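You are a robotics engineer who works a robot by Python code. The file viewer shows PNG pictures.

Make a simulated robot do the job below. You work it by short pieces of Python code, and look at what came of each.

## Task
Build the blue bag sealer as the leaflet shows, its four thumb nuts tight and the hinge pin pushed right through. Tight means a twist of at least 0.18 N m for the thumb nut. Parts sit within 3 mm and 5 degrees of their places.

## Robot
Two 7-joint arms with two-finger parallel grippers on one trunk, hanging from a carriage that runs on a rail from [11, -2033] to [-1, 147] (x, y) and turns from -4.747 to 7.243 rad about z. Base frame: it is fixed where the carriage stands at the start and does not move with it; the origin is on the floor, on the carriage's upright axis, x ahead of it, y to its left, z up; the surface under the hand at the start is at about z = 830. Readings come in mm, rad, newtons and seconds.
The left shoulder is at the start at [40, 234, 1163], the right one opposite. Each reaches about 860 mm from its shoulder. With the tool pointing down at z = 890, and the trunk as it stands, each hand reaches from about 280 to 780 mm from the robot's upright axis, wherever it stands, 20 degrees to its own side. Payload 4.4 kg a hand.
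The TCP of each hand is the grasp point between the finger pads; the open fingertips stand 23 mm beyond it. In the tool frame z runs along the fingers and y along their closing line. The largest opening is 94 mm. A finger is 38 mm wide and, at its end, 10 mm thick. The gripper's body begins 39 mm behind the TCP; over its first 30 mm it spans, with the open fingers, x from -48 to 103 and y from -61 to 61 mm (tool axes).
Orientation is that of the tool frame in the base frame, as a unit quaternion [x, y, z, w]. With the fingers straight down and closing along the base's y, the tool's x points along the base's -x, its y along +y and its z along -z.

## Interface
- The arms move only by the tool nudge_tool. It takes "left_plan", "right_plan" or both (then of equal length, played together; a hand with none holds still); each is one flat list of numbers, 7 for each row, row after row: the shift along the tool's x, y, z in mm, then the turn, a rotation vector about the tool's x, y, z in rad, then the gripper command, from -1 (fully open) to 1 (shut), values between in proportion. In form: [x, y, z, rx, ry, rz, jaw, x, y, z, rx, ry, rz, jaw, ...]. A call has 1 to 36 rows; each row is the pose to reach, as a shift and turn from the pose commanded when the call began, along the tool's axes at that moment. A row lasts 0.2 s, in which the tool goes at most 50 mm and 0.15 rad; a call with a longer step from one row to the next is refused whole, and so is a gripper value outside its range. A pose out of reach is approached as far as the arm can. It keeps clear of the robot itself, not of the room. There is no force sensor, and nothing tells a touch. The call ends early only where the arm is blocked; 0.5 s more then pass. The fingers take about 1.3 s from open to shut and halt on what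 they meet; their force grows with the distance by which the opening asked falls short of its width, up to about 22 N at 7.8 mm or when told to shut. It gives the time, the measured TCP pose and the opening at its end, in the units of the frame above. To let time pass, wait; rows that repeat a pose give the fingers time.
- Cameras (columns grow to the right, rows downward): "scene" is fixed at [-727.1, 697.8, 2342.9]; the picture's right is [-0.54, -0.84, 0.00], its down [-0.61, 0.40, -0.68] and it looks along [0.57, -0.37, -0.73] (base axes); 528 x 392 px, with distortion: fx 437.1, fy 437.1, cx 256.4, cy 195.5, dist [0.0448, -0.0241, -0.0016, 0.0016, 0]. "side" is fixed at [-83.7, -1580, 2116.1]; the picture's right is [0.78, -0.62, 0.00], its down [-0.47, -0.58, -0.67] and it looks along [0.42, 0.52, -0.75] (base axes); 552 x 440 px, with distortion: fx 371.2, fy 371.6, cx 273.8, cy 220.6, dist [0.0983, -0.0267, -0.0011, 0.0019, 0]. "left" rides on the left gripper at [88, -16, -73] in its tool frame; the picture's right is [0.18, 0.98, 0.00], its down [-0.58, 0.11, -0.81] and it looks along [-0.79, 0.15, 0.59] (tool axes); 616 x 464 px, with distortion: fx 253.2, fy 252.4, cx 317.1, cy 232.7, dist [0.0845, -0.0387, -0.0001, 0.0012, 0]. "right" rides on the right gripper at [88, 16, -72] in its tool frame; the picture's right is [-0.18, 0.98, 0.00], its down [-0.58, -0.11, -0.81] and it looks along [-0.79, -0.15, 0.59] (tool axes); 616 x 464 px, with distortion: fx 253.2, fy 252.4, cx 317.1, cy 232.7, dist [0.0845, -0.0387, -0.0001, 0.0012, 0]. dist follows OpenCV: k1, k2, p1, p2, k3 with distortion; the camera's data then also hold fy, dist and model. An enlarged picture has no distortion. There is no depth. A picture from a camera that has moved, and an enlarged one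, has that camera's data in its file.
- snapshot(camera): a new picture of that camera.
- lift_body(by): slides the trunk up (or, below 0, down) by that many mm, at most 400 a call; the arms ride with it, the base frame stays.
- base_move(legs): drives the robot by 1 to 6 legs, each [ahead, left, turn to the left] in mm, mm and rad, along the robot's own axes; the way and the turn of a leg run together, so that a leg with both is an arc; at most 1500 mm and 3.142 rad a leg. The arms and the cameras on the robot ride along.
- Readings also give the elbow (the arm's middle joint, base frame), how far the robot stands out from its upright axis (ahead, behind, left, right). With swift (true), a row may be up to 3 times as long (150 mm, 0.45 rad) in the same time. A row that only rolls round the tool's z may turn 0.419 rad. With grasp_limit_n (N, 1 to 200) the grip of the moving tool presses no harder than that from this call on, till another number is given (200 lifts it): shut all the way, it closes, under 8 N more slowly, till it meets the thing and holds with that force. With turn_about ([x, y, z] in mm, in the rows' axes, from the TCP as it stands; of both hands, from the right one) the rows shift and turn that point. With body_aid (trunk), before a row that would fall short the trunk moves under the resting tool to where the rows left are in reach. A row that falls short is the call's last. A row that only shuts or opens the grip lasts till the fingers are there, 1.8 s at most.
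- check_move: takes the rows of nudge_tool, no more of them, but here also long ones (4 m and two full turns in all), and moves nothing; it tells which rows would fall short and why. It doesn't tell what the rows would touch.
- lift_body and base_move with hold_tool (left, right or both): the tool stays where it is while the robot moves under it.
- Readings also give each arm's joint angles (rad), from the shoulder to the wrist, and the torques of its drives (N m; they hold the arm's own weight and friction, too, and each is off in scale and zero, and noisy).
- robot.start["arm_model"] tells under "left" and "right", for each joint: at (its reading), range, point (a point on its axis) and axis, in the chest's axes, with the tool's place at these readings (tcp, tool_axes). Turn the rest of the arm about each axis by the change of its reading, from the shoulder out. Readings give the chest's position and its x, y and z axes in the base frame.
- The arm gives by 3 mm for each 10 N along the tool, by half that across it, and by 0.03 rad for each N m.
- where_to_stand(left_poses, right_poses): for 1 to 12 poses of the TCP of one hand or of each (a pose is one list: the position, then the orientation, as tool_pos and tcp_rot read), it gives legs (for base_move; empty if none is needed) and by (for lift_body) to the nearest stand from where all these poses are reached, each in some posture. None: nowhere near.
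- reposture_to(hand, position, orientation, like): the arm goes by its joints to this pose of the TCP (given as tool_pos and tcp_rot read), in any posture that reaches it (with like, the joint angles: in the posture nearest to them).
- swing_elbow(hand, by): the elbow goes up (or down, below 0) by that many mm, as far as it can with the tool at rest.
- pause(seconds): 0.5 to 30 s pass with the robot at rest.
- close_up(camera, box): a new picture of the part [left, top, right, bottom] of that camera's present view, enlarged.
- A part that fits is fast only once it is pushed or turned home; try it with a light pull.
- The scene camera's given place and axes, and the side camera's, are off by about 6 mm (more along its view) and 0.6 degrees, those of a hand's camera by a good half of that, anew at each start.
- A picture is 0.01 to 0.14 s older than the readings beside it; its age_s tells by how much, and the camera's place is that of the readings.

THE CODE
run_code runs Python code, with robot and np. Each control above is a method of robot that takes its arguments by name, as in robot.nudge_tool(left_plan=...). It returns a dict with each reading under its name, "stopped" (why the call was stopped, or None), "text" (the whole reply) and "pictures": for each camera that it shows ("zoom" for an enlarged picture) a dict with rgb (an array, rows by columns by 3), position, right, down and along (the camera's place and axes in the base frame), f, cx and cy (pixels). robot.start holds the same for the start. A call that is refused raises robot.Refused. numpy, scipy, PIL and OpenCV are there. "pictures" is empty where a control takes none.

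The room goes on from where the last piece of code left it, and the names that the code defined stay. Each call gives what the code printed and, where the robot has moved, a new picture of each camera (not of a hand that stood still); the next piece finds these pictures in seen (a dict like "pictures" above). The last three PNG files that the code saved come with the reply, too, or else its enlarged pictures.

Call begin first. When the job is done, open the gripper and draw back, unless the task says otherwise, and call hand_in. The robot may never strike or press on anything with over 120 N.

Request:
begin()

```text
The code runs in /workdir/runs/start0.
time_s: 0.0
left_tool_pos: [383.5, 473.3, 1094.8]
left_tcp_rot: [0.0, 1.0, 0.0, -0.001]
left_width: 94.0
left_joint angles: [0.682, 1.367, -0.279, 2.014, 1.602, -2.011, 0.548]
left_joint torques: [8.03, 11.77, 8.03, -1.67, -0.09, -0.02, 0.0]
left_elbow: [115.8, 598.7, 1115.5]
right_tool_pos: [446.4, 24.8, 1176.4]
right_tcp_rot: [0.0, 1.0, 0.001, 0.0]
right_width: 93.9
right_joint angles: [1.625, 0.166, -1.129, 1.686, 1.684, -2.011, 1.557]
right_joint torques: [21.6, -0.57, 7.69, -0.78, 0.08, 0.07, -0.11]
right_elbow: [413.9, -266.8, 1194.7]
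trunk travel left (down, up): [-300.0, 470.0]
robot x, y, heading: [-0.2, 0.9, -0.006]
stands out: [502.0, 94.0, 675.0, 336.0]
chest position: [1.3, 0.5, 1163.5]
chest axes: [[1.0, 0.0, 0.0], [0.0, 1.0, 0.0], [0.0, 0.0, 1.0]]
at 0 s; pictures: scene, right, left, side
```

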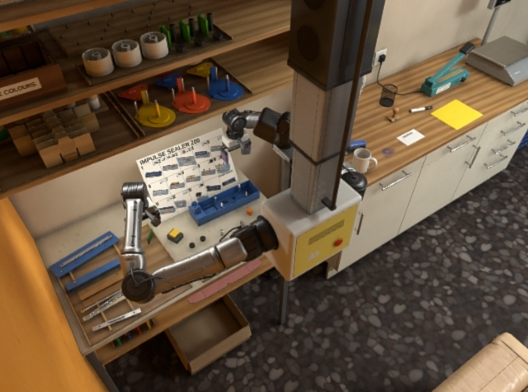

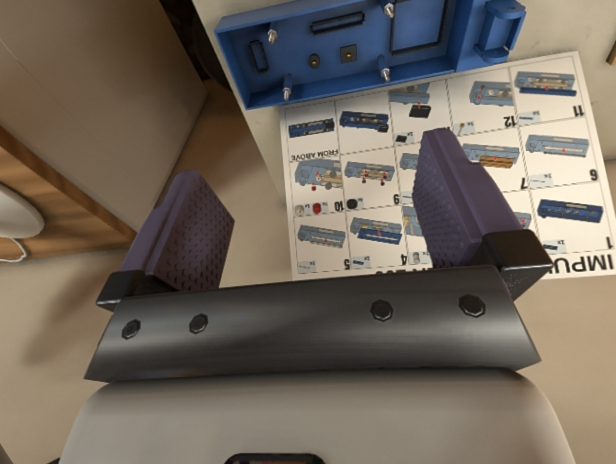

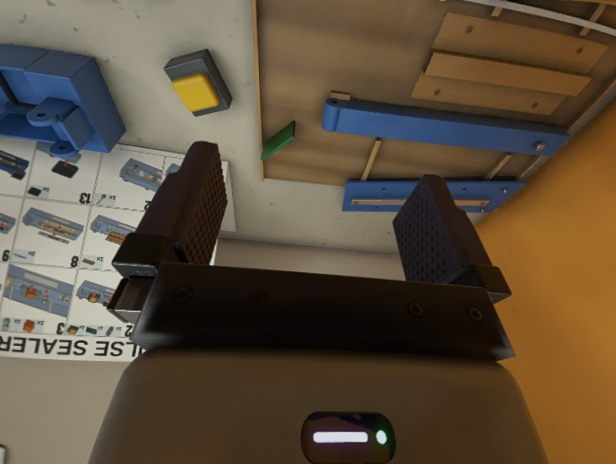

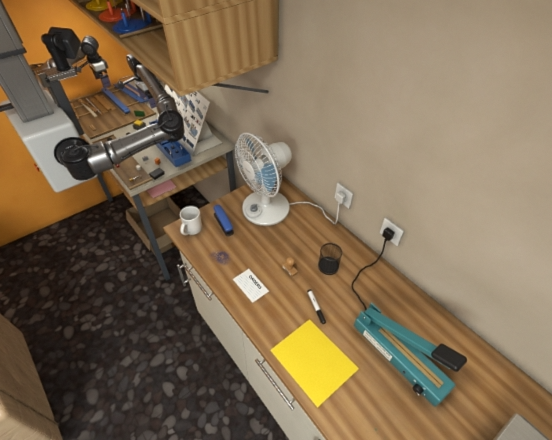

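```python
from PIL import Image
import cv2, json
print({k:(v if k not in('pictures','text') else None) for k,v in robot.start.items()})
r=robot.close_up(camera='scene',box=[130,130,260,230])
print(r['text'])
z=r['pictures']['zoom']
print({k:(v if k!='rgb' else v.shape) for k,v in z.items()})
r=robot.close_up(camera='scene',box=[40,210,180,340])
r=robot.close_up(camera='scene',box=[150,170,280,280])
```

```text
{'stopped': None, 'text': None, 'time_s': 0.0, 'left_tool_pos': [383.5, 473.3, 1094.8], 'left_tcp_rot': [0.0, 1.0, 0.0, -0.001], 'left_width': 94.0, 'left_joint angles': [0.682, 1.367, -0.279, 2.014, 1.602, -2.011, 0.548], 'left_joint torques': [8.03, 11.77, 8.03, -1.67, -0.09, -0.02, 0.0], 'left_elbow': [115.8, 598.7, 1115.5], 'right_tool_pos': [446.4, 24.8, 1176.4], 'right_tcp_rot': [0.0, 1.0, 0.001, 0.0], 'right_width': 93.9, 'right_joint angles': [1.625, 0.166, -1.129, 1.686, 1.684, -2.011, 1.557], 'right_joint torques': [21.6, -0.57, 7.69, -0.78, 0.08, 0.07, -0.11], 'right_elbow': [413.9, -266.8, 1194.7], 'trunk travel left (down, up)': [-300.0, 470.0], 'robot x, y, heading': [-0.2, 0.9, -0.006], 'stands out': [502.0, 94.0, 675.0, 336.0], 'chest position': [1.3, 0.5, 1163.5], 'chest axes': [[1.0, 0.0, 0.0], [0.0, 1.0, 0.0], [0.0, 0.0, 1.0]], 'pictures': None, 'arm_model': {'left': {'at': [0.68225, 1.36729, -0.27978, 2.01428, 1.60239, -2.0101, 0.54716], 'range': [[-1.15192, 2.96706], [-0.40143, 2.56563], [-2.56563, 2.56563], [0.03491, 2.51327], [-2.86234, 2.86234], [-2.00713, 2.00713], [-3.00197, 3.00197]], 'point': [[40.0, 161.4, 0.0], [40.0, 234.4, 0.0], [54.3, 344.4, -17.6], [116.4, 599.4, -46.3], [212.8, 577.3, -1.2], [383.9, 473.1, 92.9], [383.9, 473.1, 37.9]], 'axis': [[0.0, -1.0, 0.0], [0.7762, 0.0, 0.6305], [-0.1274, -0.9794, 0.1568], [0.3791, -0.1942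, -0.9047], [-0.7732, 0.4706, -0.425], [-0.52, -0.8542, 0.0003], [0.0004, 0.0001, 1.0]], 'slides': [False, False, False, False, False, False, False], 'tcp': [383.9, 473.1, -69.1], 'tool_axes': [[-1.0, -0.0003, 0.0004], [-0.0003, 1.0, -0.0001], [-0.0004, -0.0001, -1.0]]}, 'right': {'at': [1.62455, 0.16598, -1.1301, 1.68546, 1.68354, -2.0101, 1.55666], 'range': [[-1.15192, 2.96706], [-0.40143, 2.56563], [-2.56563, 2.56563], [0.03491, 2.51327], [-2.86234, 2.86234], [-2.00713, 2.00713], [-3.00197, 3.00197]], 'point': [[40.0, -161.4, 0.0], [40.0, -234.3, 0.0], [150.6, -252.9, 6.0], [412.8, -268.3, 33.4], [445.1, -176.0, 80.9], [447.9, 24.4, 175.0], [448.0, 24.4, 120.0]], 'axis': [[0.0, -1.0, 0.0], [0.0538, 0.0, -0.9986], [0.9848, -0.1651, 0.053], [-0.119, -0.4207, 0.8993], [0.0126, 0.9051, 0.4251], [0.9999, -0.0142, 0.0006], [0.0006, -0.0002, -1.0]], 'slides': [False, False, False, False, False, False, False], 'tcp': [448.0, 24.3, 13.0], 'tool_axes': [[-1.0, 0.0, -0.0006], [0.0, 1.0, -0.0002], [0.0006, -0.0002, -1.0]]}}}
3.93 times; it has an f, cx and cy of its own
{'position': array([-727.1,  697.8, 2342.9]), 'right': array([-0.5427, -0.84  ,  0.    ]), 'down': array([-0.6145,  0.397 , -0.6818]), 'along': array([ 0.5726, -0.37  , -0.7316]), 'f': 1718.3, 'cx': 504.7, 'cy': 256.9, 'age_s': 0.075, 'rgb': (393, 528, 3)}
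at 0 s; pictures: 002_zoom.png, 003_zoom.png, 004_zoom.png
```

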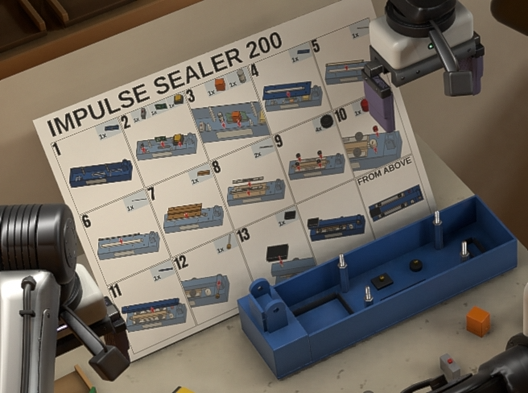

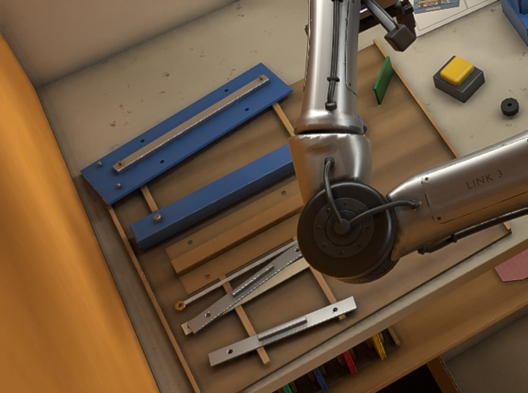

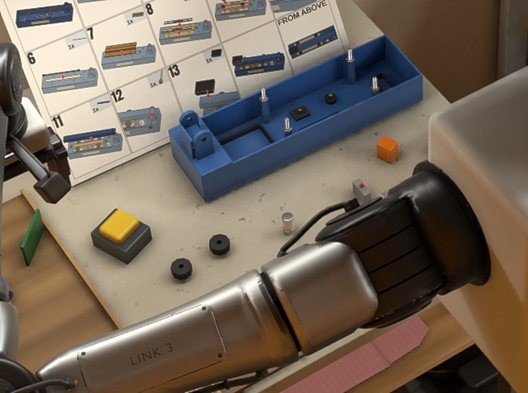

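```python
import os
print(os.getcwd(), os.listdir('.'))
def zoom(cam,box,name=None,rot=0,scale=1.0):
    r=robot.close_up(camera=cam,box=[int(b) for b in box])
    z=r['pictures']['zoom']
    im=z['rgb']
    if rot: im=np.rot90(im,rot)
    I=Image.fromarray(np.ascontiguousarray(im))
    if scale!=1: I=I.resize((int(I.width*scale),int(I.height*scale)),Image.LANCZOS)
    if name: I.save(name)
    return z
z=zoom('right',[280,80,440,200],'a.png',2,1.6)
print(z['rgb'].shape,z['f'])
z=zoom('right',[280,170,440,290],'b.png',2,1.6)
z=zoom('right',[450,40,616,170],'c.png',2,1.6)
```

```text
/workdir/runs/start0 ['now.json', '.link', '.new', '.mark', '.shown', 'printed.txt', 'pics']
(462, 616, 3) 990.2
at 0 s; pictures: a.png, b.png, c.png
```

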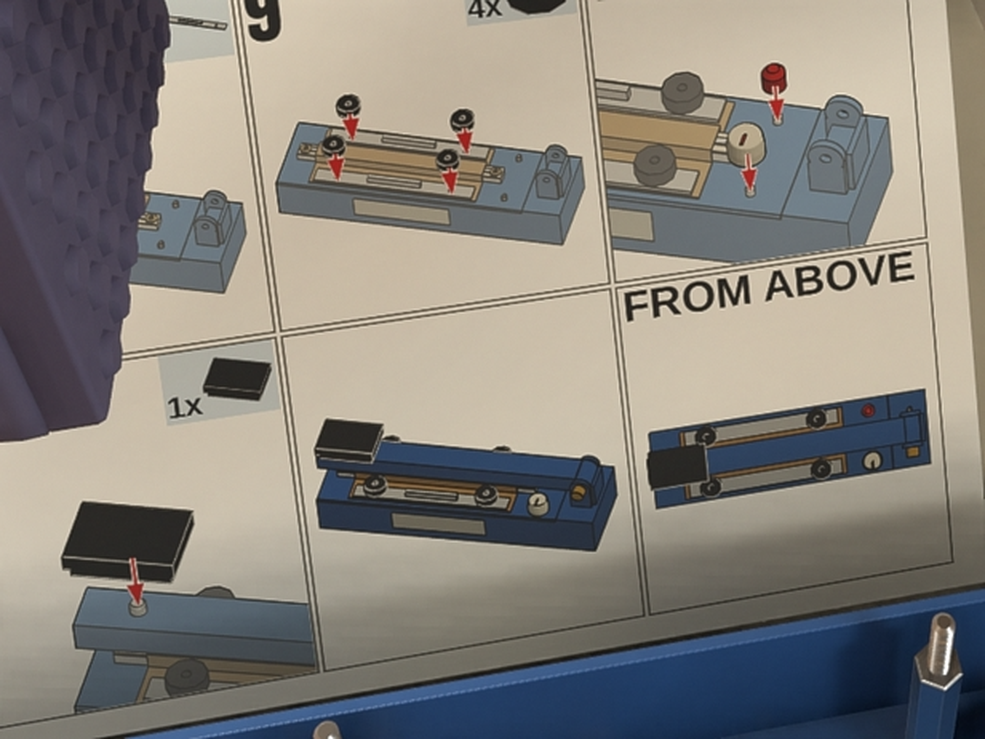

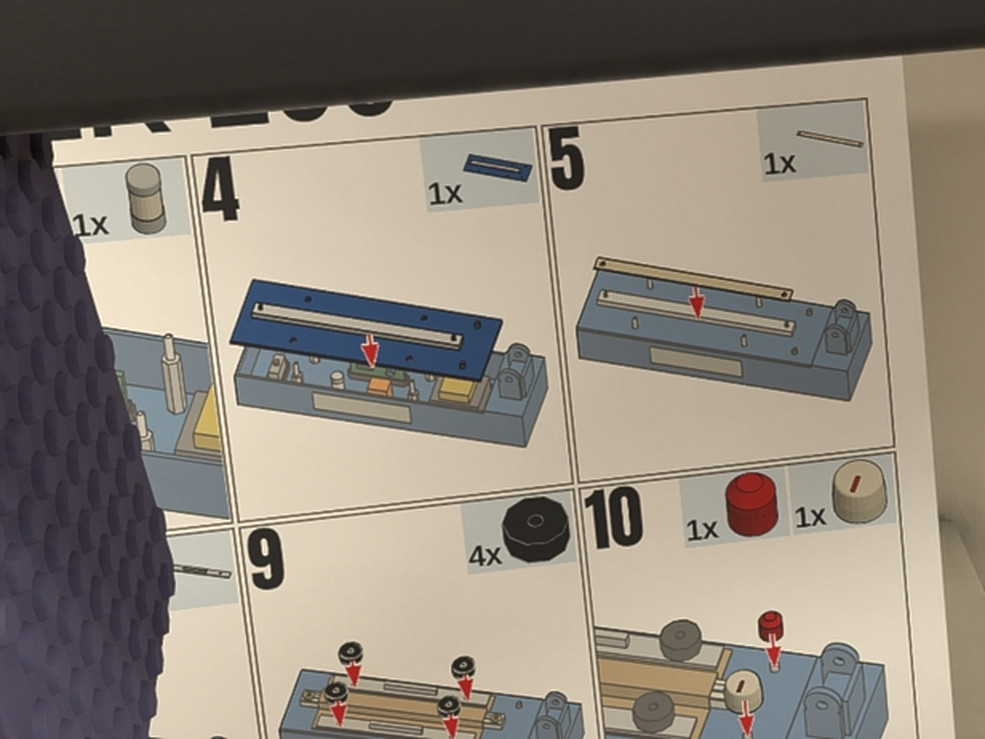

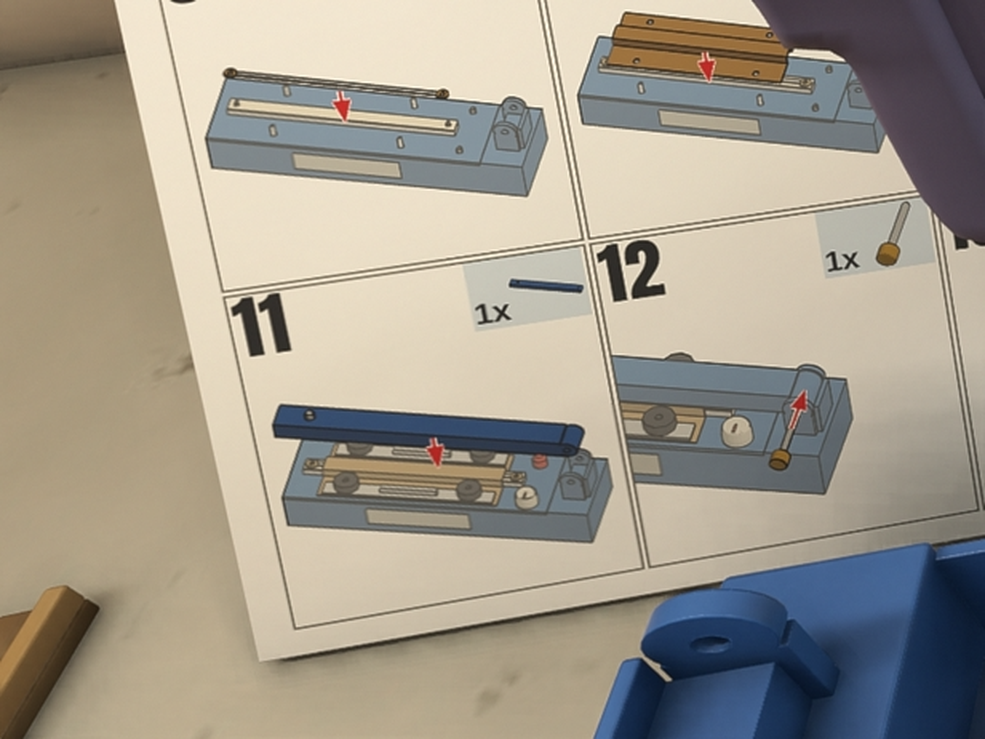

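```python
z=zoom('left',[0,255,130,350],'a.png',2,1.6)
z=zoom('left',[0,180,150,290],'b.png',2,1.6)
z=zoom('scene',[140,145,210,200],'c.png',0,2)
```

```text
at 0 s; pictures: a.png, b.png, c.png
```

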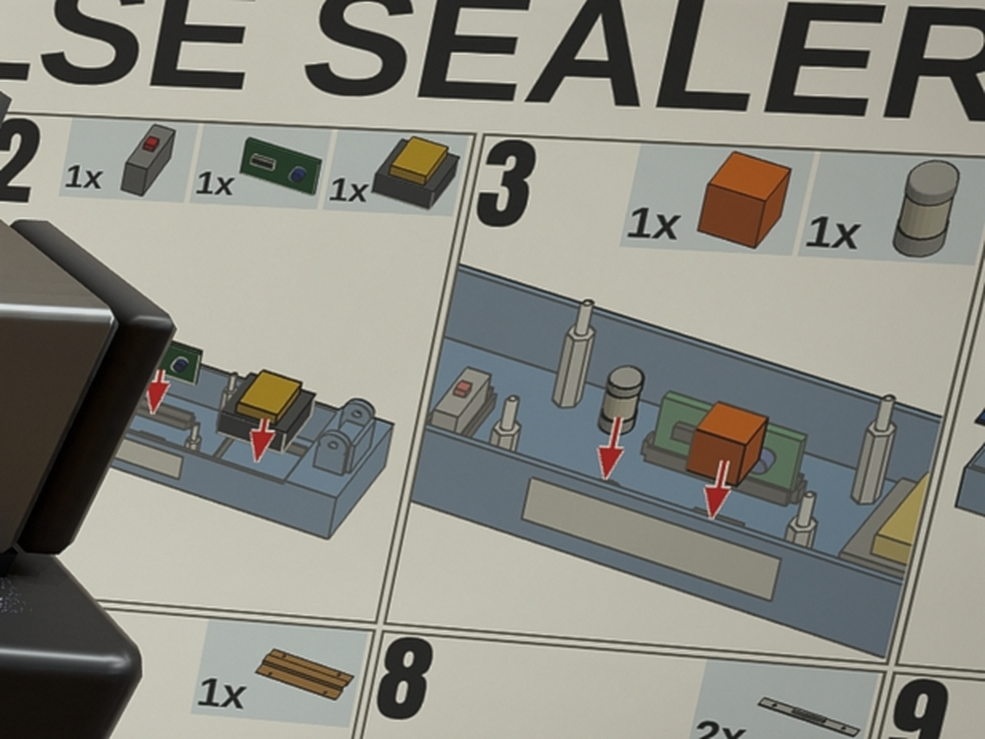

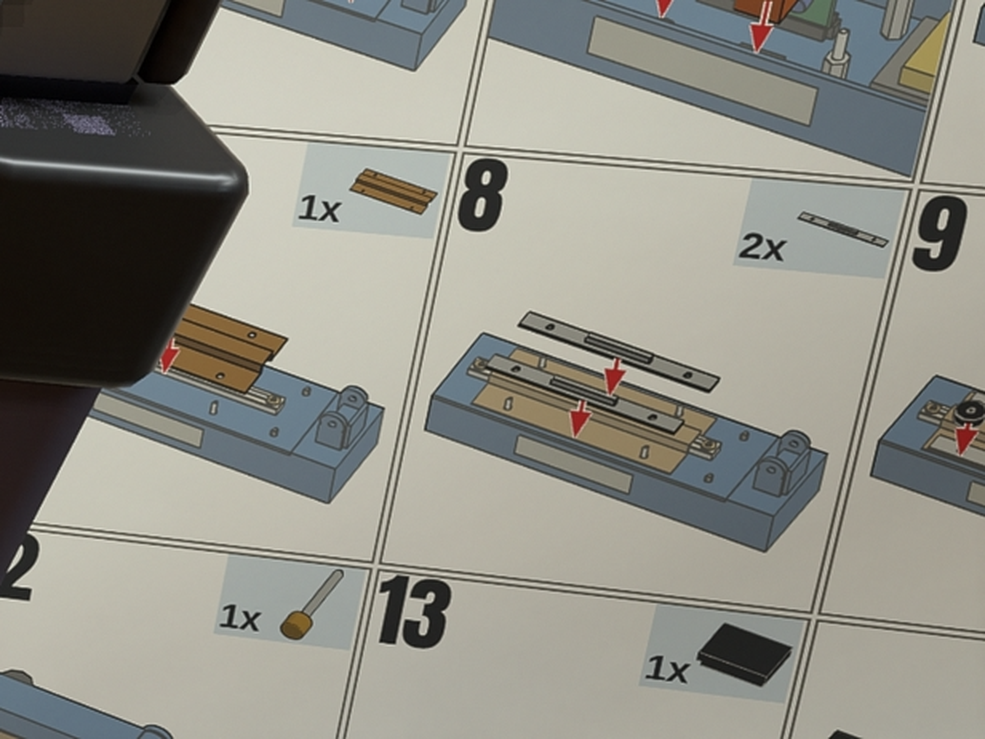

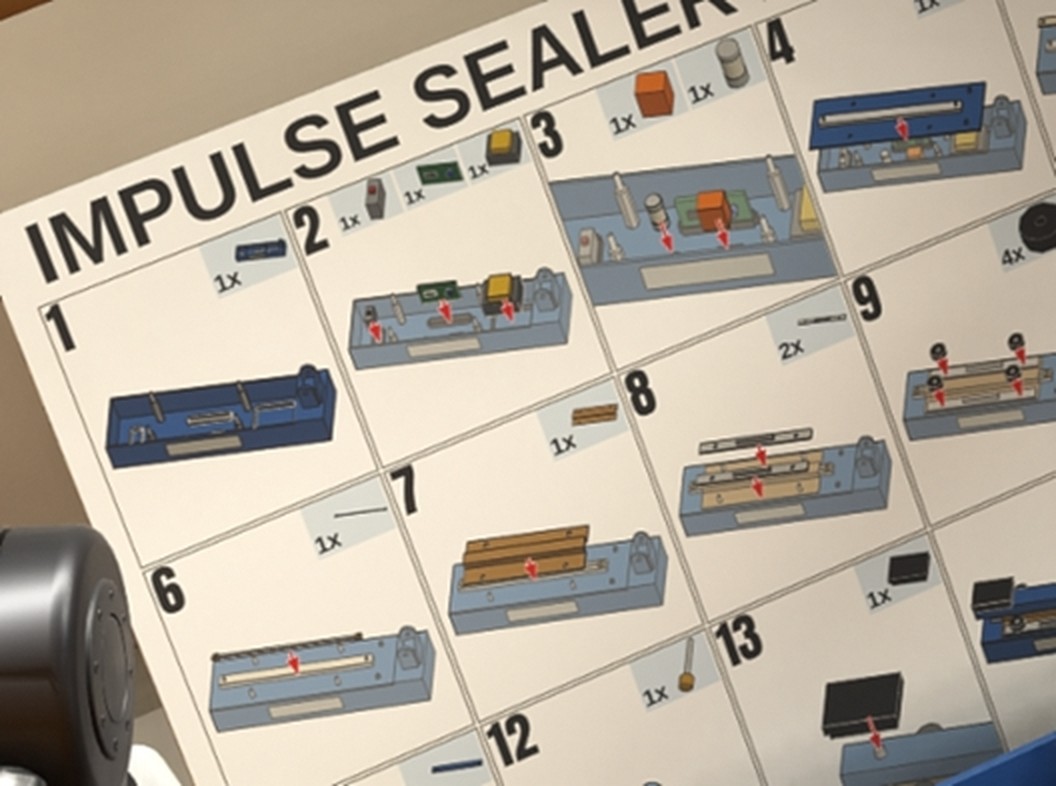

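```python
import time
lib=r'''
import numpy as np, cv2, time
from PIL import Image, ImageDraw
from scipy.spatial.transform import Rotation as Rot
from scipy.optimize import least_squares
np.set_printoptions(precision=2,suppress=True,linewidth=160)
def cam_R(p):
    R=np.array([p['right'],p['down'],p['along']],float).T
    u,s,vt=np.linalg.svd(R); return u@vt
def Kd(p):
    fx=p['f']; fy=p.get('fy',fx)
    d=np.array(p.get('dist',[0,0,0,0,0]),float)
    return np.array([[fx,0,p['cx']],[0,fy,p['cy']],[0,0,1.]]),d
def ray(p,uv):
    K,d=Kd(p)
    n=cv2.undistortPoints(np.array(uv,float).reshape(-1,1,2),K,d).reshape(-1,2)
    v=np.c_[n,np.ones(len(n))]@cam_R(p).T
    v/=np.linalg.norm(v,axis=1)[:,None]
    return v[0] if np.ndim(uv)==1 else v
def onz(p,uv,z):
    v=np.atleast_2d(ray(p,uv)); o=np.array(p['position'],float)
    P=o+v*((z-o[2])/v[:,2])[:,None]
    return P[0] if np.ndim(uv)==1 else P
def proj(p,P):
    K,d=Kd(p)
    Q=(np.atleast_2d(np.array(P,float))-p['position'])@cam_R(p)
    uv,_=cv2.projectPoints(Q.reshape(-1,1,3),np.zeros(3),np.zeros(3),K,d)
    uv=uv.reshape(-1,2)
    return uv[0] if np.ndim(P)==1 else uv
def tri(*obs):
    A=np.zeros((3,3));b=np.zeros(3);L=[]
    for p,uv in obs:
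        v=ray(p,uv);o=np.array(p['position'],float);M=np.eye(3)-np.outer(v,v)
        A+=M;b+=M@o;L.append((M,o))
    X=np.linalg.solve(A,b)
    return X,[round(float(np.linalg.norm(M@(X-o))),2) for M,o in L]
'''
open('lib1.py','w').write(lib); exec(lib)
S=robot.start['pictures']
for k,v in S.items(): print(k,{a:b for a,b in v.items() if a!='rgb'})
for n,uv in dict(tl=(36,238),tr=(262,185),fl=(92,353),basefl=(198,224),basefr=(260,197),trafo=(175,236),leafbl=(163,219),leafbr=(238,184),deckL=(48,262),deckR=(118,232),pcb=(151,236)).items():
    print(n,onz(S['scene'],uv,830))
```

```text
scene {'position': array([-727.1,  697.8, 2342.9]), 'right': array([-0.54, -0.84,  0.  ]), 'down': array([-0.61,  0.4 , -0.68]), 'along': array([ 0.57, -0.37, -0.73]), 'f': 437.1, 'cx': 256.4, 'cy': 195.5, 'fy': 437.1, 'dist': array([ 0.04, -0.02, -0.  ,  0.  ,  0.  ]), 'model': 'radial', 'age_s': 0.075}
right {'position': array([ 361.4,   40.4, 1248.5]), 'right': array([0.18, 0.98, 0.  ]), 'down': array([ 0.58, -0.11,  0.81]), 'along': array([ 0.79, -0.15, -0.59]), 'f': 253.2, 'cx': 317.1, 'cy': 232.7, 'fy': 252.4, 'dist': array([ 0.08, -0.04, -0.  ,  0.  ,  0.  ]), 'model': 'radial', 'age_s': 0.017}
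left {'position': array([ 296.4,  458.2, 1167.7]), 'right': array([-0.18,  0.98,  0.  ]), 'down': array([0.58, 0.11, 0.81]), 'along': array([ 0.79,  0.15, -0.59]), 'f': 253.2, 'cx': 317.1, 'cy': 232.7, 'fy': 252.4, 'dist': array([ 0.08, -0.04, -0.  ,  0.  ,  0.  ]), 'model': 'radial', 'age_s': 0.029}
side {'position': array([  -83.7, -1580. ,  2116.1]), 'right': array([ 0.78, -0.62,  0.  ]), 'down': array([-0.47, -0.58, -0.67]), 'along': array([ 0.42,  0.52, -0.75]), 'f': 371.2, 'cx': 273.8, 'cy': 220.6, 'fy': 371.6, 'dist': array([ 0.1 , -0.03, -0.  ,  0.  ,  0.  ]), 'model': 'radial', 'age_s': 0.092}
tl [761.41 866.48 830.  ]
tr [ 500.72 -127.78  830.  ]
fl [134.21 831.   830.  ]
basefl [452.45 245.74 830.  ]
basefr [439.75 -76.34 830.  ]
trafo [446.89 361.06 830.  ]
leafbl [563.66 364.36 830.  ]
leafbr [569.54 -33.74 830.  ]
deckL [607.84 857.08 830.  ]
deckR [602.16 560.34 830.  ]
pcb [503.47 448.48 830.  ]
at 0 s; pictures: none, as the robot has not moved
```

```python
zs=zoom('side',[60,20,290,210],'a.png',0,2)
print(zs['rgb'].shape)
zc=zoom('scene',[0,0,320,260],'b.png',0,2)
print(zc['rgb'].shape)
```

```text
(443, 552, 3)
(393, 528, 3)
at 0 s; pictures: a.png, b.png
```

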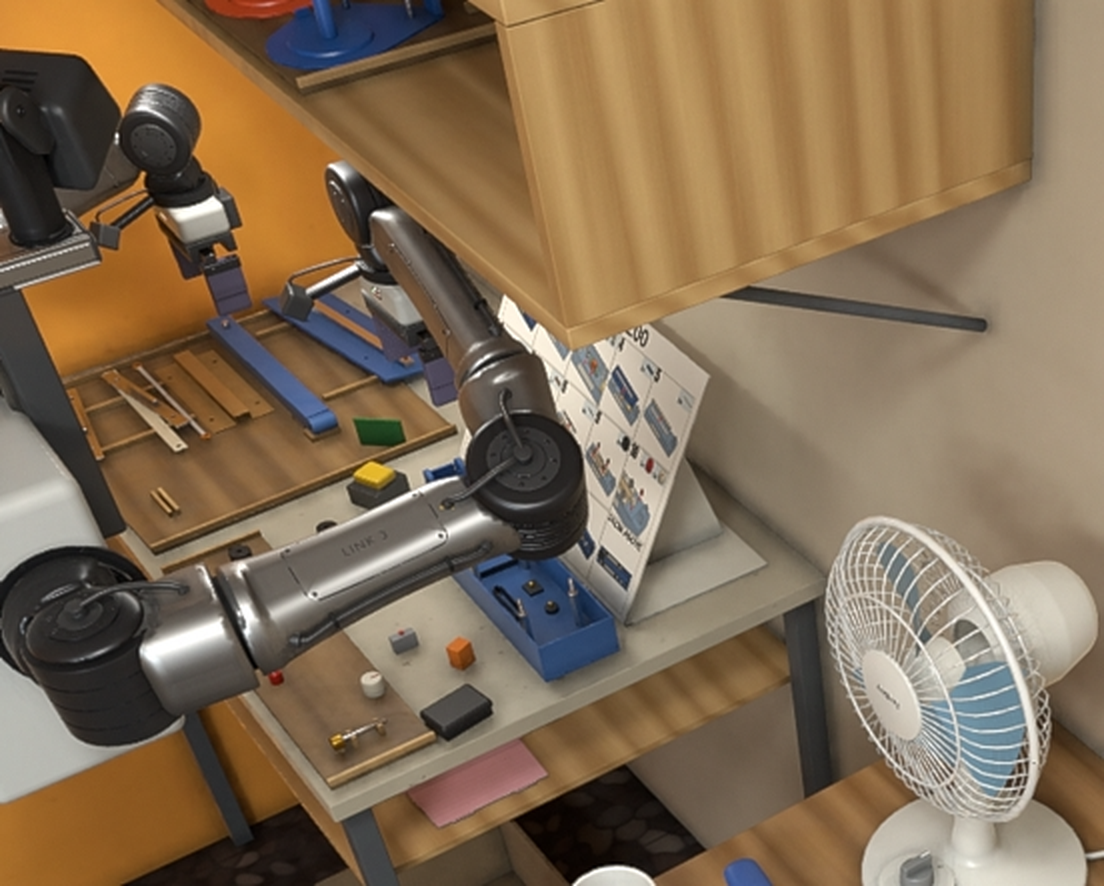

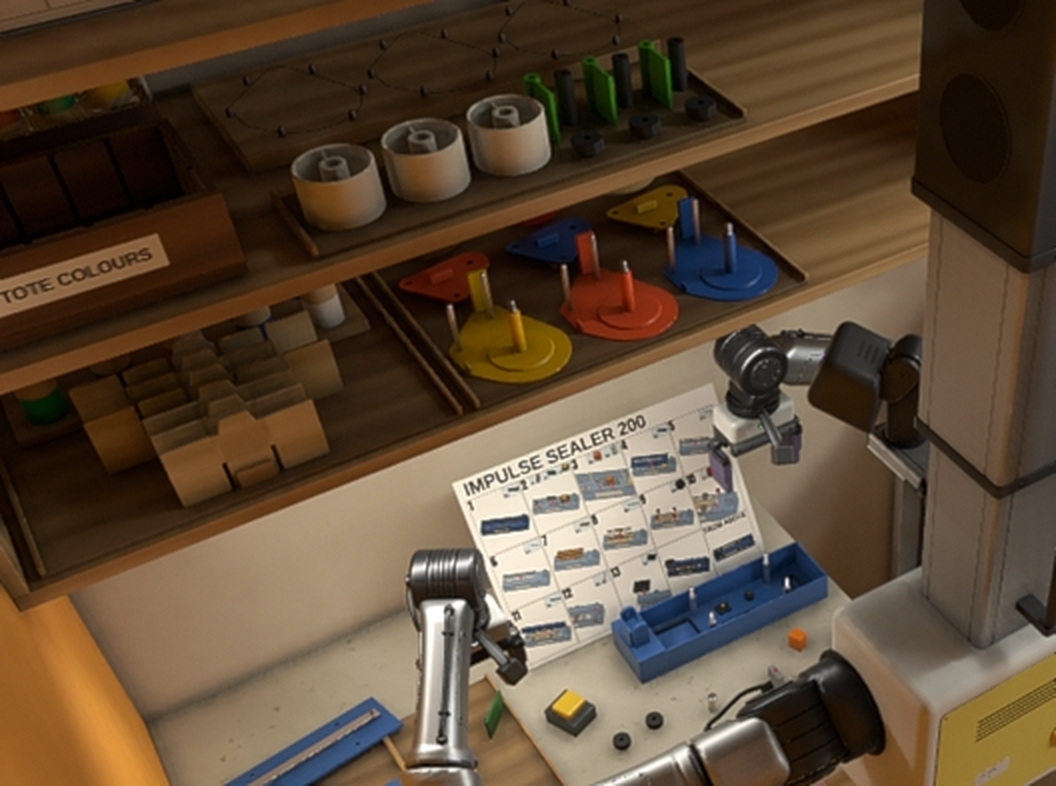

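```python
o=zc['position']; n=np.cross(ray(zc,(20/2,612/2)),ray(zc,(918/2,258/2)))
v=ray(zs,(572/2,347/2)); o2=zs['position']
t=((o-o2)@n)/(v@n); print('shelf corner',o2+t*v)
print('leaf TR',tri((zc,(712/2,383/2)),(zs,(709/2,374/2))))
print('orange',tri((zc,(797/2,637/2)),(zs,(459/2,652/2))))
print('trafo',tri((zc,(568/2,702/2)),(zs,(374/2,473/2))))
for n_,uv in dict(pin=(360,735),knob=(372,688),lamp=(276,680),pad=(457,712),sw=(403,642),cornerF=(333,800),cornerB=(828,575),leafBR=(626,623),nut=(240,552),nut2=(326,526),sticks=(165,502)).items(): print(n_,onz(zs,np.array(uv)/2,832))
```

```text
shelf corner [ 433.41 -390.26 1393.52]
leaf TR (array([ 724.44,  -39.84, 1084.06]), [14.69, 14.69])
orange (array([397.09,  16.57, 840.86]), [10.92, 10.92])
trafo (array([461.74, 362.37, 860.54]), [15.8, 15.8])
pin [264.21 -23.3  832.  ]
knob [308.1  40.5 832. ]
lamp [230.94 119.65 832.  ]
pad [362.85 -54.51 832.  ]
sw [370.44  92.72 832.  ]
cornerF [198.74 -99.48 832.  ]
cornerB [ 817.44 -106.1   832.  ]
leafBR [585.3  -35.47 832.  ]
nut [293.74 370.8  832.  ]
nut2 [396.35 355.83 832.  ]
sticks [262.31 527.13 832.  ]
at 0 s; pictures: none, as the robot has not moved
```

```python
lib2=r'''
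R0=np.diag([-1.,1,-1])
def RR(yaw=0,pitch=0,roll=0):
    "degrees; pitch>0 turns the fingers toward the camera side"
    return (Rot.from_euler('z',yaw,degrees=True)*Rot.from_euler('y',pitch,degrees=True)*Rot.from_euler('x',roll,degrees=True)).as_matrix()@R0
def ypr(R): return Rot.from_matrix(R@R0.T).as_euler('ZYX',degrees=True)
def meas(h,r=None):
    r=r or ST['r']
    return np.array(r[h+'_tool_pos'],float),Rot.from_quat(r[h+'_tcp_rot']).as_matrix()
def jaw(w): return float(np.clip(1-2*w/94.,-1,1))
def note(r):
    if 'left_tool_pos' in r: ST['r']=r
    if r.get('stopped'): print('STOPPED:',r['stopped'])
    return r
def resync(h):
    p,R=meas(h); CMD[h]=[p,R,CMD[h][2]]
def rows_for(h,wps,step=40,astep=0.12):
    p0,Rc,j0=CMD[h]; rows=[]; pp,Rp,jp=p0,Rc,j0
    for w in wps:
        p=pp if w[0] is None else np.array(w[0],float)
        R=Rp if w[1] is None else w[1]
        j=jp if (len(w)<3 or w[2] is None) else w[2]
        st=w[3] if len(w)>3 else step
        rv=Rot.from_matrix(Rp.T@R).as_rotvec()
        a=astep
        if np.linalg.norm(rv[:2])<1e-4 and np.linalg.norm(p-pp)<1e-3: a=max(astep,0.12)
        n=max(1,int(np.ceil(np.linalg.norm(p-pp)/st-1e-6)),int(np.ceil(np.linalg.norm(rv)/a-1e-6)))
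        for i in range(1,n+1):
            rows.append((pp+(p-pp)*i/n,Rp@Rot.from_rotvec(rv*i/n).as_matrix(),j))
        pp,Rp,jp=p,R,j
    return rows
def flat(h,rows):
    p0,Rc,_=CMD[h]; out=[]
    for p,R,j in rows: out+=list(Rc.T@(p-p0))+list(Rot.from_matrix(Rc.T@R).as_rotvec())+[j]
    return [float(x) for x in out]
def stat(h):
    p,R=meas(h); pc,Rc,_=CMD[h]; r=ST['r']
    e=Rot.from_matrix(R@Rc.T).as_rotvec()
    print(h,'p',p,'ypr',ypr(R),'err',p-pc,'rot',np.degrees(e),'w',r[h+'_width'],'q',np.array(r[h+'_joint angles']),'elb',np.array(r[h+'_elbow']).round(0))
def play(h,rows,quiet=False,**kw):
    r=None
    while rows:
        n=0
        for p,R,j in rows[:36]:
            if np.linalg.norm(Rot.from_matrix(CMD[h][1].T@R).as_rotvec())>3.0: break
            n+=1
        ch,rows=rows[:n],rows[n:]
        r=note(robot.nudge_tool(**{h+'_plan':flat(h,ch)},**kw))
        CMD[h]=[ch[-1][0].copy(),ch[-1][1].copy(),ch[-1][2]]
        p,R=meas(h)
        if r.get('stopped'):
            print(r['text'][:600]); stat(h); resync(h); raise RuntimeError('stopped')
        if np.linalg.norm(p-CMD[h][0])>12 or np.linalg.norm(Rot.from_matrix(R.T@CMD[h][1]).as_rotvec())>0.12:
            print(r['text'][:600]); stat(h); raise RuntimeError('off')
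    if not quiet: stat(h)
    return r
def go(h,p=None,R=None,j=None,step=40,astep=0.12,quiet=False,**kw):
    return play(h,rows_for(h,[(p,R,j)],step,astep),quiet,**kw)
def path(h,wps,step=40,astep=0.12,quiet=False,**kw):
    return play(h,rows_for(h,wps,step,astep),quiet,**kw)
def rel(h,d,step=40,**kw): return go(h,CMD[h][0]+np.array(d,float),step=step,**kw)
def grip(h,w,quiet=False,**kw):
    j=1.0 if w is None else jaw(w)
    return play(h,[(CMD[h][0],CMD[h][1],j)]*2,quiet,**kw)
def chk(h,wps):
    rows=[(np.array(w[0],float),w[1],CMD[h][2]) for w in wps]
    r=robot.check_move(**{h+'_plan':flat(h,rows)}); print(r['text']); return r
def tag(p,h):
    p=dict(p); 
    if h in('left','right'): p['tool']=meas(h); p['hand']=h; p['w']=ST['r'][h+'_width']
    return p
def snap(h,key=None):
    p=tag(robot.snapshot(camera=h)['pictures'][h],h)
    if key: PIC[key]=p
    return p
def zm(h,box,key=None):
    p=tag(robot.close_up(camera=h,box=[int(round(b)) for b in box])['pictures']['zoom'],h)
    if key: PIC[key]=p
    return p
def save(p,name,scale=1.0,pts=None,grid=0,gain=1.0):
    im=p['rgb'] if isinstance(p,dict) else p
    if gain!=1: im=(255*(im/255.)**(1/gain)).astype(np.uint8)
    I=Image.fromarray(np.ascontiguousarray(im))
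    if scale!=1: I=I.resize((int(I.width*scale),int(I.height*scale)),Image.BICUBIC)
    d=ImageDraw.Draw(I)
    if pts is not None:
        for u,v in np.atleast_2d(pts):
            u=(u+.5)*scale-.5; v=(v+.5)*scale-.5
            d.line([u-5,v,u+5,v],fill=(255,0,0)); d.line([u,v-5,u,v+5],fill=(255,0,0))
    I.save(name); return I
'''
open('lib2.py','w').write(lib2); exec(lib2)
ST={'r':robot.start}; PIC={}
CMD={h:[*meas(h),-1.0] for h in('left','right')}
for h in CMD: stat(h)
chk('right',[((400,24,1100),RR(0,0)),((330,24,1050),RR(0,20))])
chk('right',[((400,24,1100),RR(0,0)),((330,24,1000),RR(0,35))])
chk('left',[((330,500,1050),RR(0,0)),((330,500,1020),RR(0,25))])
```

```text
left p [ 383.5  473.3 1094.8] ypr [0.   0.11 0.  ] err [0. 0. 0.] rot [0. 0. 0.] w 94.0 q [ 0.68  1.37 -0.28  2.01  1.6  -2.01  0.55] elb [ 116.  599. 1116.]
right p [ 446.4   24.8 1176.4] ypr [0.   0.   0.11] err [0. 0. 0.] rot [0. 0. 0.] w 93.9 q [ 1.62  0.17 -1.13  1.69  1.68 -2.01  1.56] elb [ 414. -267. 1195.]
every row is in reach
every row is in reach
every row is in reach
at 0 s; pictures: scene, side
```

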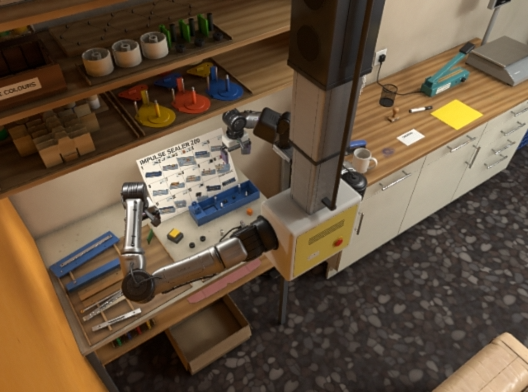

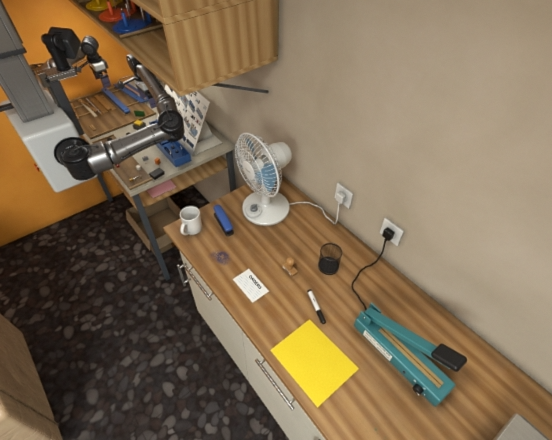

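```python
r=path('right',[((380,24,1080),RR(0,0)),((300,40,1020),RR(0,30))])
print(r['text'])
p=snap('right','r1'); save(p,'a.png',2)
```

```text
right p [ 301.8   39.4 1019.2] ypr [-0.2  30.27 -0.29] err [ 1.8 -0.6 -0.8] rot [-0.25  0.27 -0.05] w 93.9 q [ 1.44  0.21 -1.45  1.98  2.   -1.6   1.8 ] elb [ 407. -282. 1116.]
time_s: 2.1
left_tool_pos: [383.5, 473.4, 1094.8]
left_tcp_rot: [0.0, 1.0, 0.0, -0.001]
left_width: 94.0
left_joint angles: [0.677, 1.367, -0.278, 2.014, 1.6, -2.009, 0.546]
left_joint torques: [7.52, 12.06, 8.06, -1.55, -0.06, 0.02, -0.01]
left_elbow: [115.8, 598.7, 1115.5]
right_tool_pos: [301.8, 39.4, 1019.2]
right_tcp_rot: [0.001, 0.965, -0.002, -0.261]
right_width: 93.9
right_joint angles: [1.438, 0.215, -1.449, 1.979, 2.004, -1.602, 1.796]
right_joint torques: [19.72, -0.81, 8.5, 1.17, 0.77, 0.07, -0.19]
right_elbow: [407.3, -282.1, 1116.3]
right joints allow a turn about the tool's z of: [1.92, -4.887]
trunk travel left (down, up): [-300.0, 470.0]
robot x, y, heading: [-0.2, 0.9, -0.006]
stands out: [479.0, 94.0, 675.0, 348.0]
chest position: [-0.3, 0.2, 1163.2]
chest axes: [[1.0, 0.0, 0.0], [0.0, 1.0, 0.0001], [0.0, -0.0001, 1.0]]
at 2 s; pictures: scene, right, side, a.png
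```

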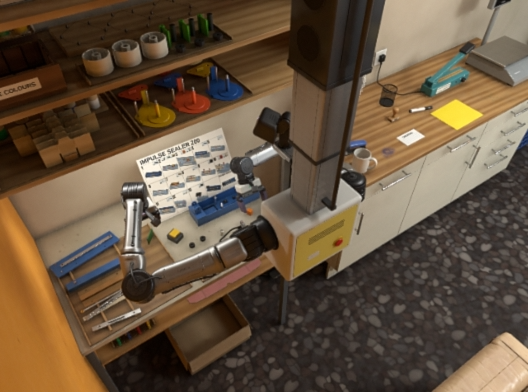

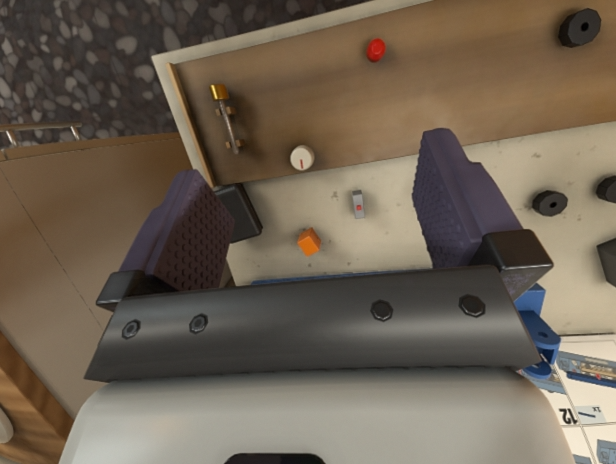

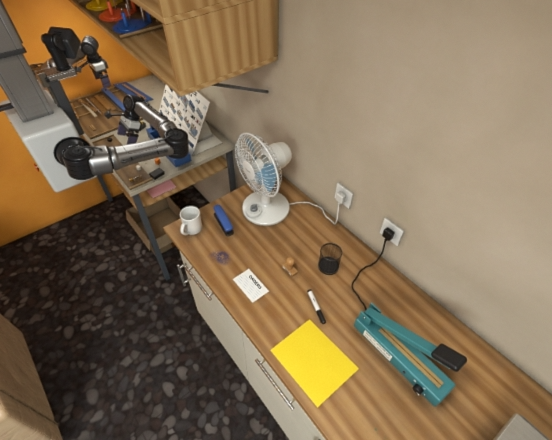

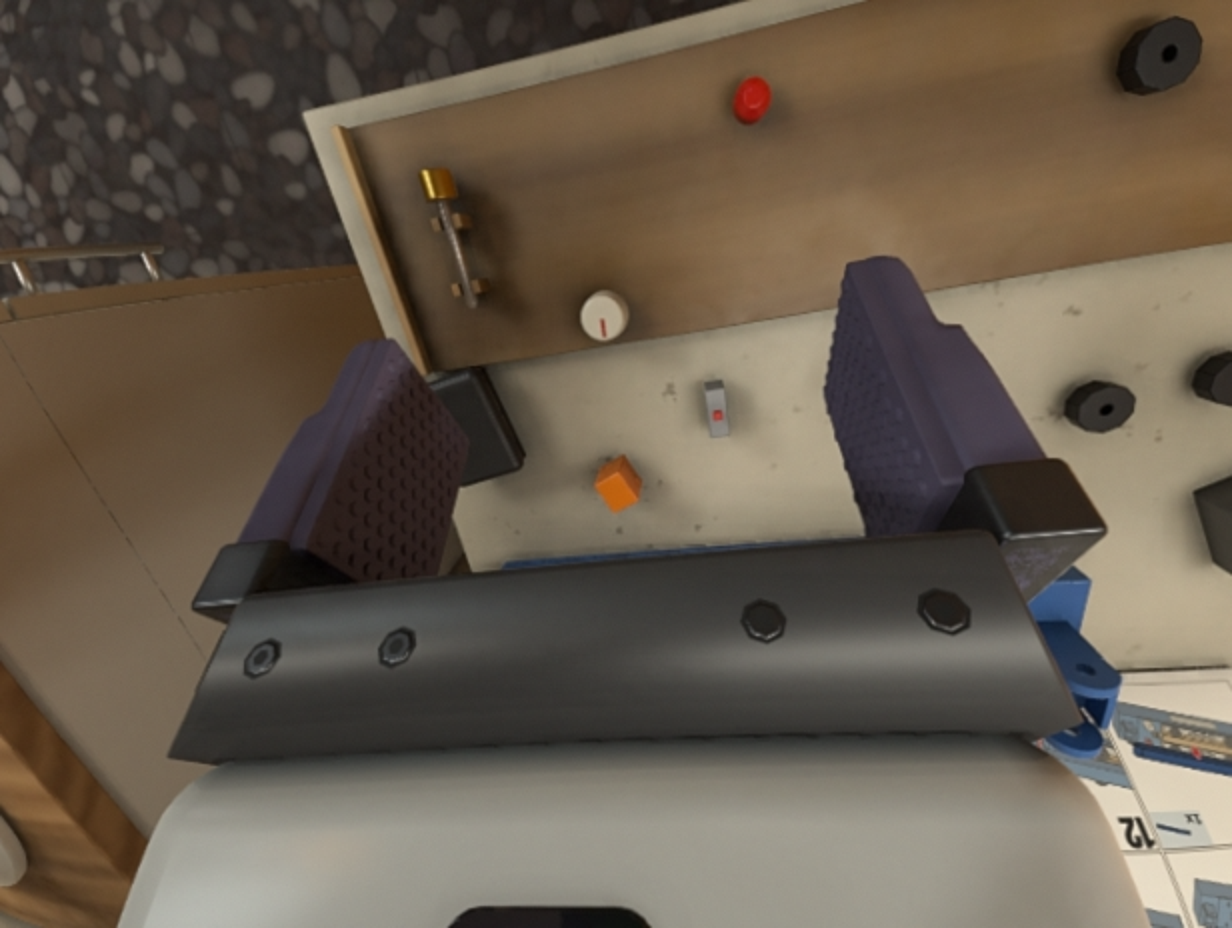

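```python
go('right',(400,60,1020),RR(0,30)); save(snap('right','r2'),'a.png',1.5)
go('right',(470,80,1000),RR(0,30)); save(snap('right','r3'),'b.png',2)
go('right',(470,180,1000),RR(0,30)); save(snap('right','r4'),'c.png',2)
```

```text
right p [ 401.6   59.1 1019.8] ypr [-0.07 30.27 -0.26] err [ 1.6 -0.9 -0.2] rot [-0.22  0.27  0.06] w 93.9 q [ 1.46  0.14 -1.44  1.61  1.99 -1.74  1.53] elb [ 414. -257. 1124.]
right p [470.6  78.4 999.3] ypr [-0.2  30.27 -0.29] err [ 0.6 -1.6 -0.7] rot [-0.25  0.27 -0.05] w 93.9 q [ 1.46  0.03 -1.47  1.26  1.94 -1.79  1.3 ] elb [ 412. -216. 1126.]
right p [ 470.3  177.9 1000.3] ypr [-0.23 30.27 -0.42] err [ 0.3 -2.1  0.3] rot [-0.36  0.27 -0.02] w 93.9 q [ 1.47 -0.27 -1.47  0.89  1.9  -1.81  1.22] elb [ 392. -108. 1132.]
at 5 s; pictures: scene, right, side, a.png, b.png, c.png
```

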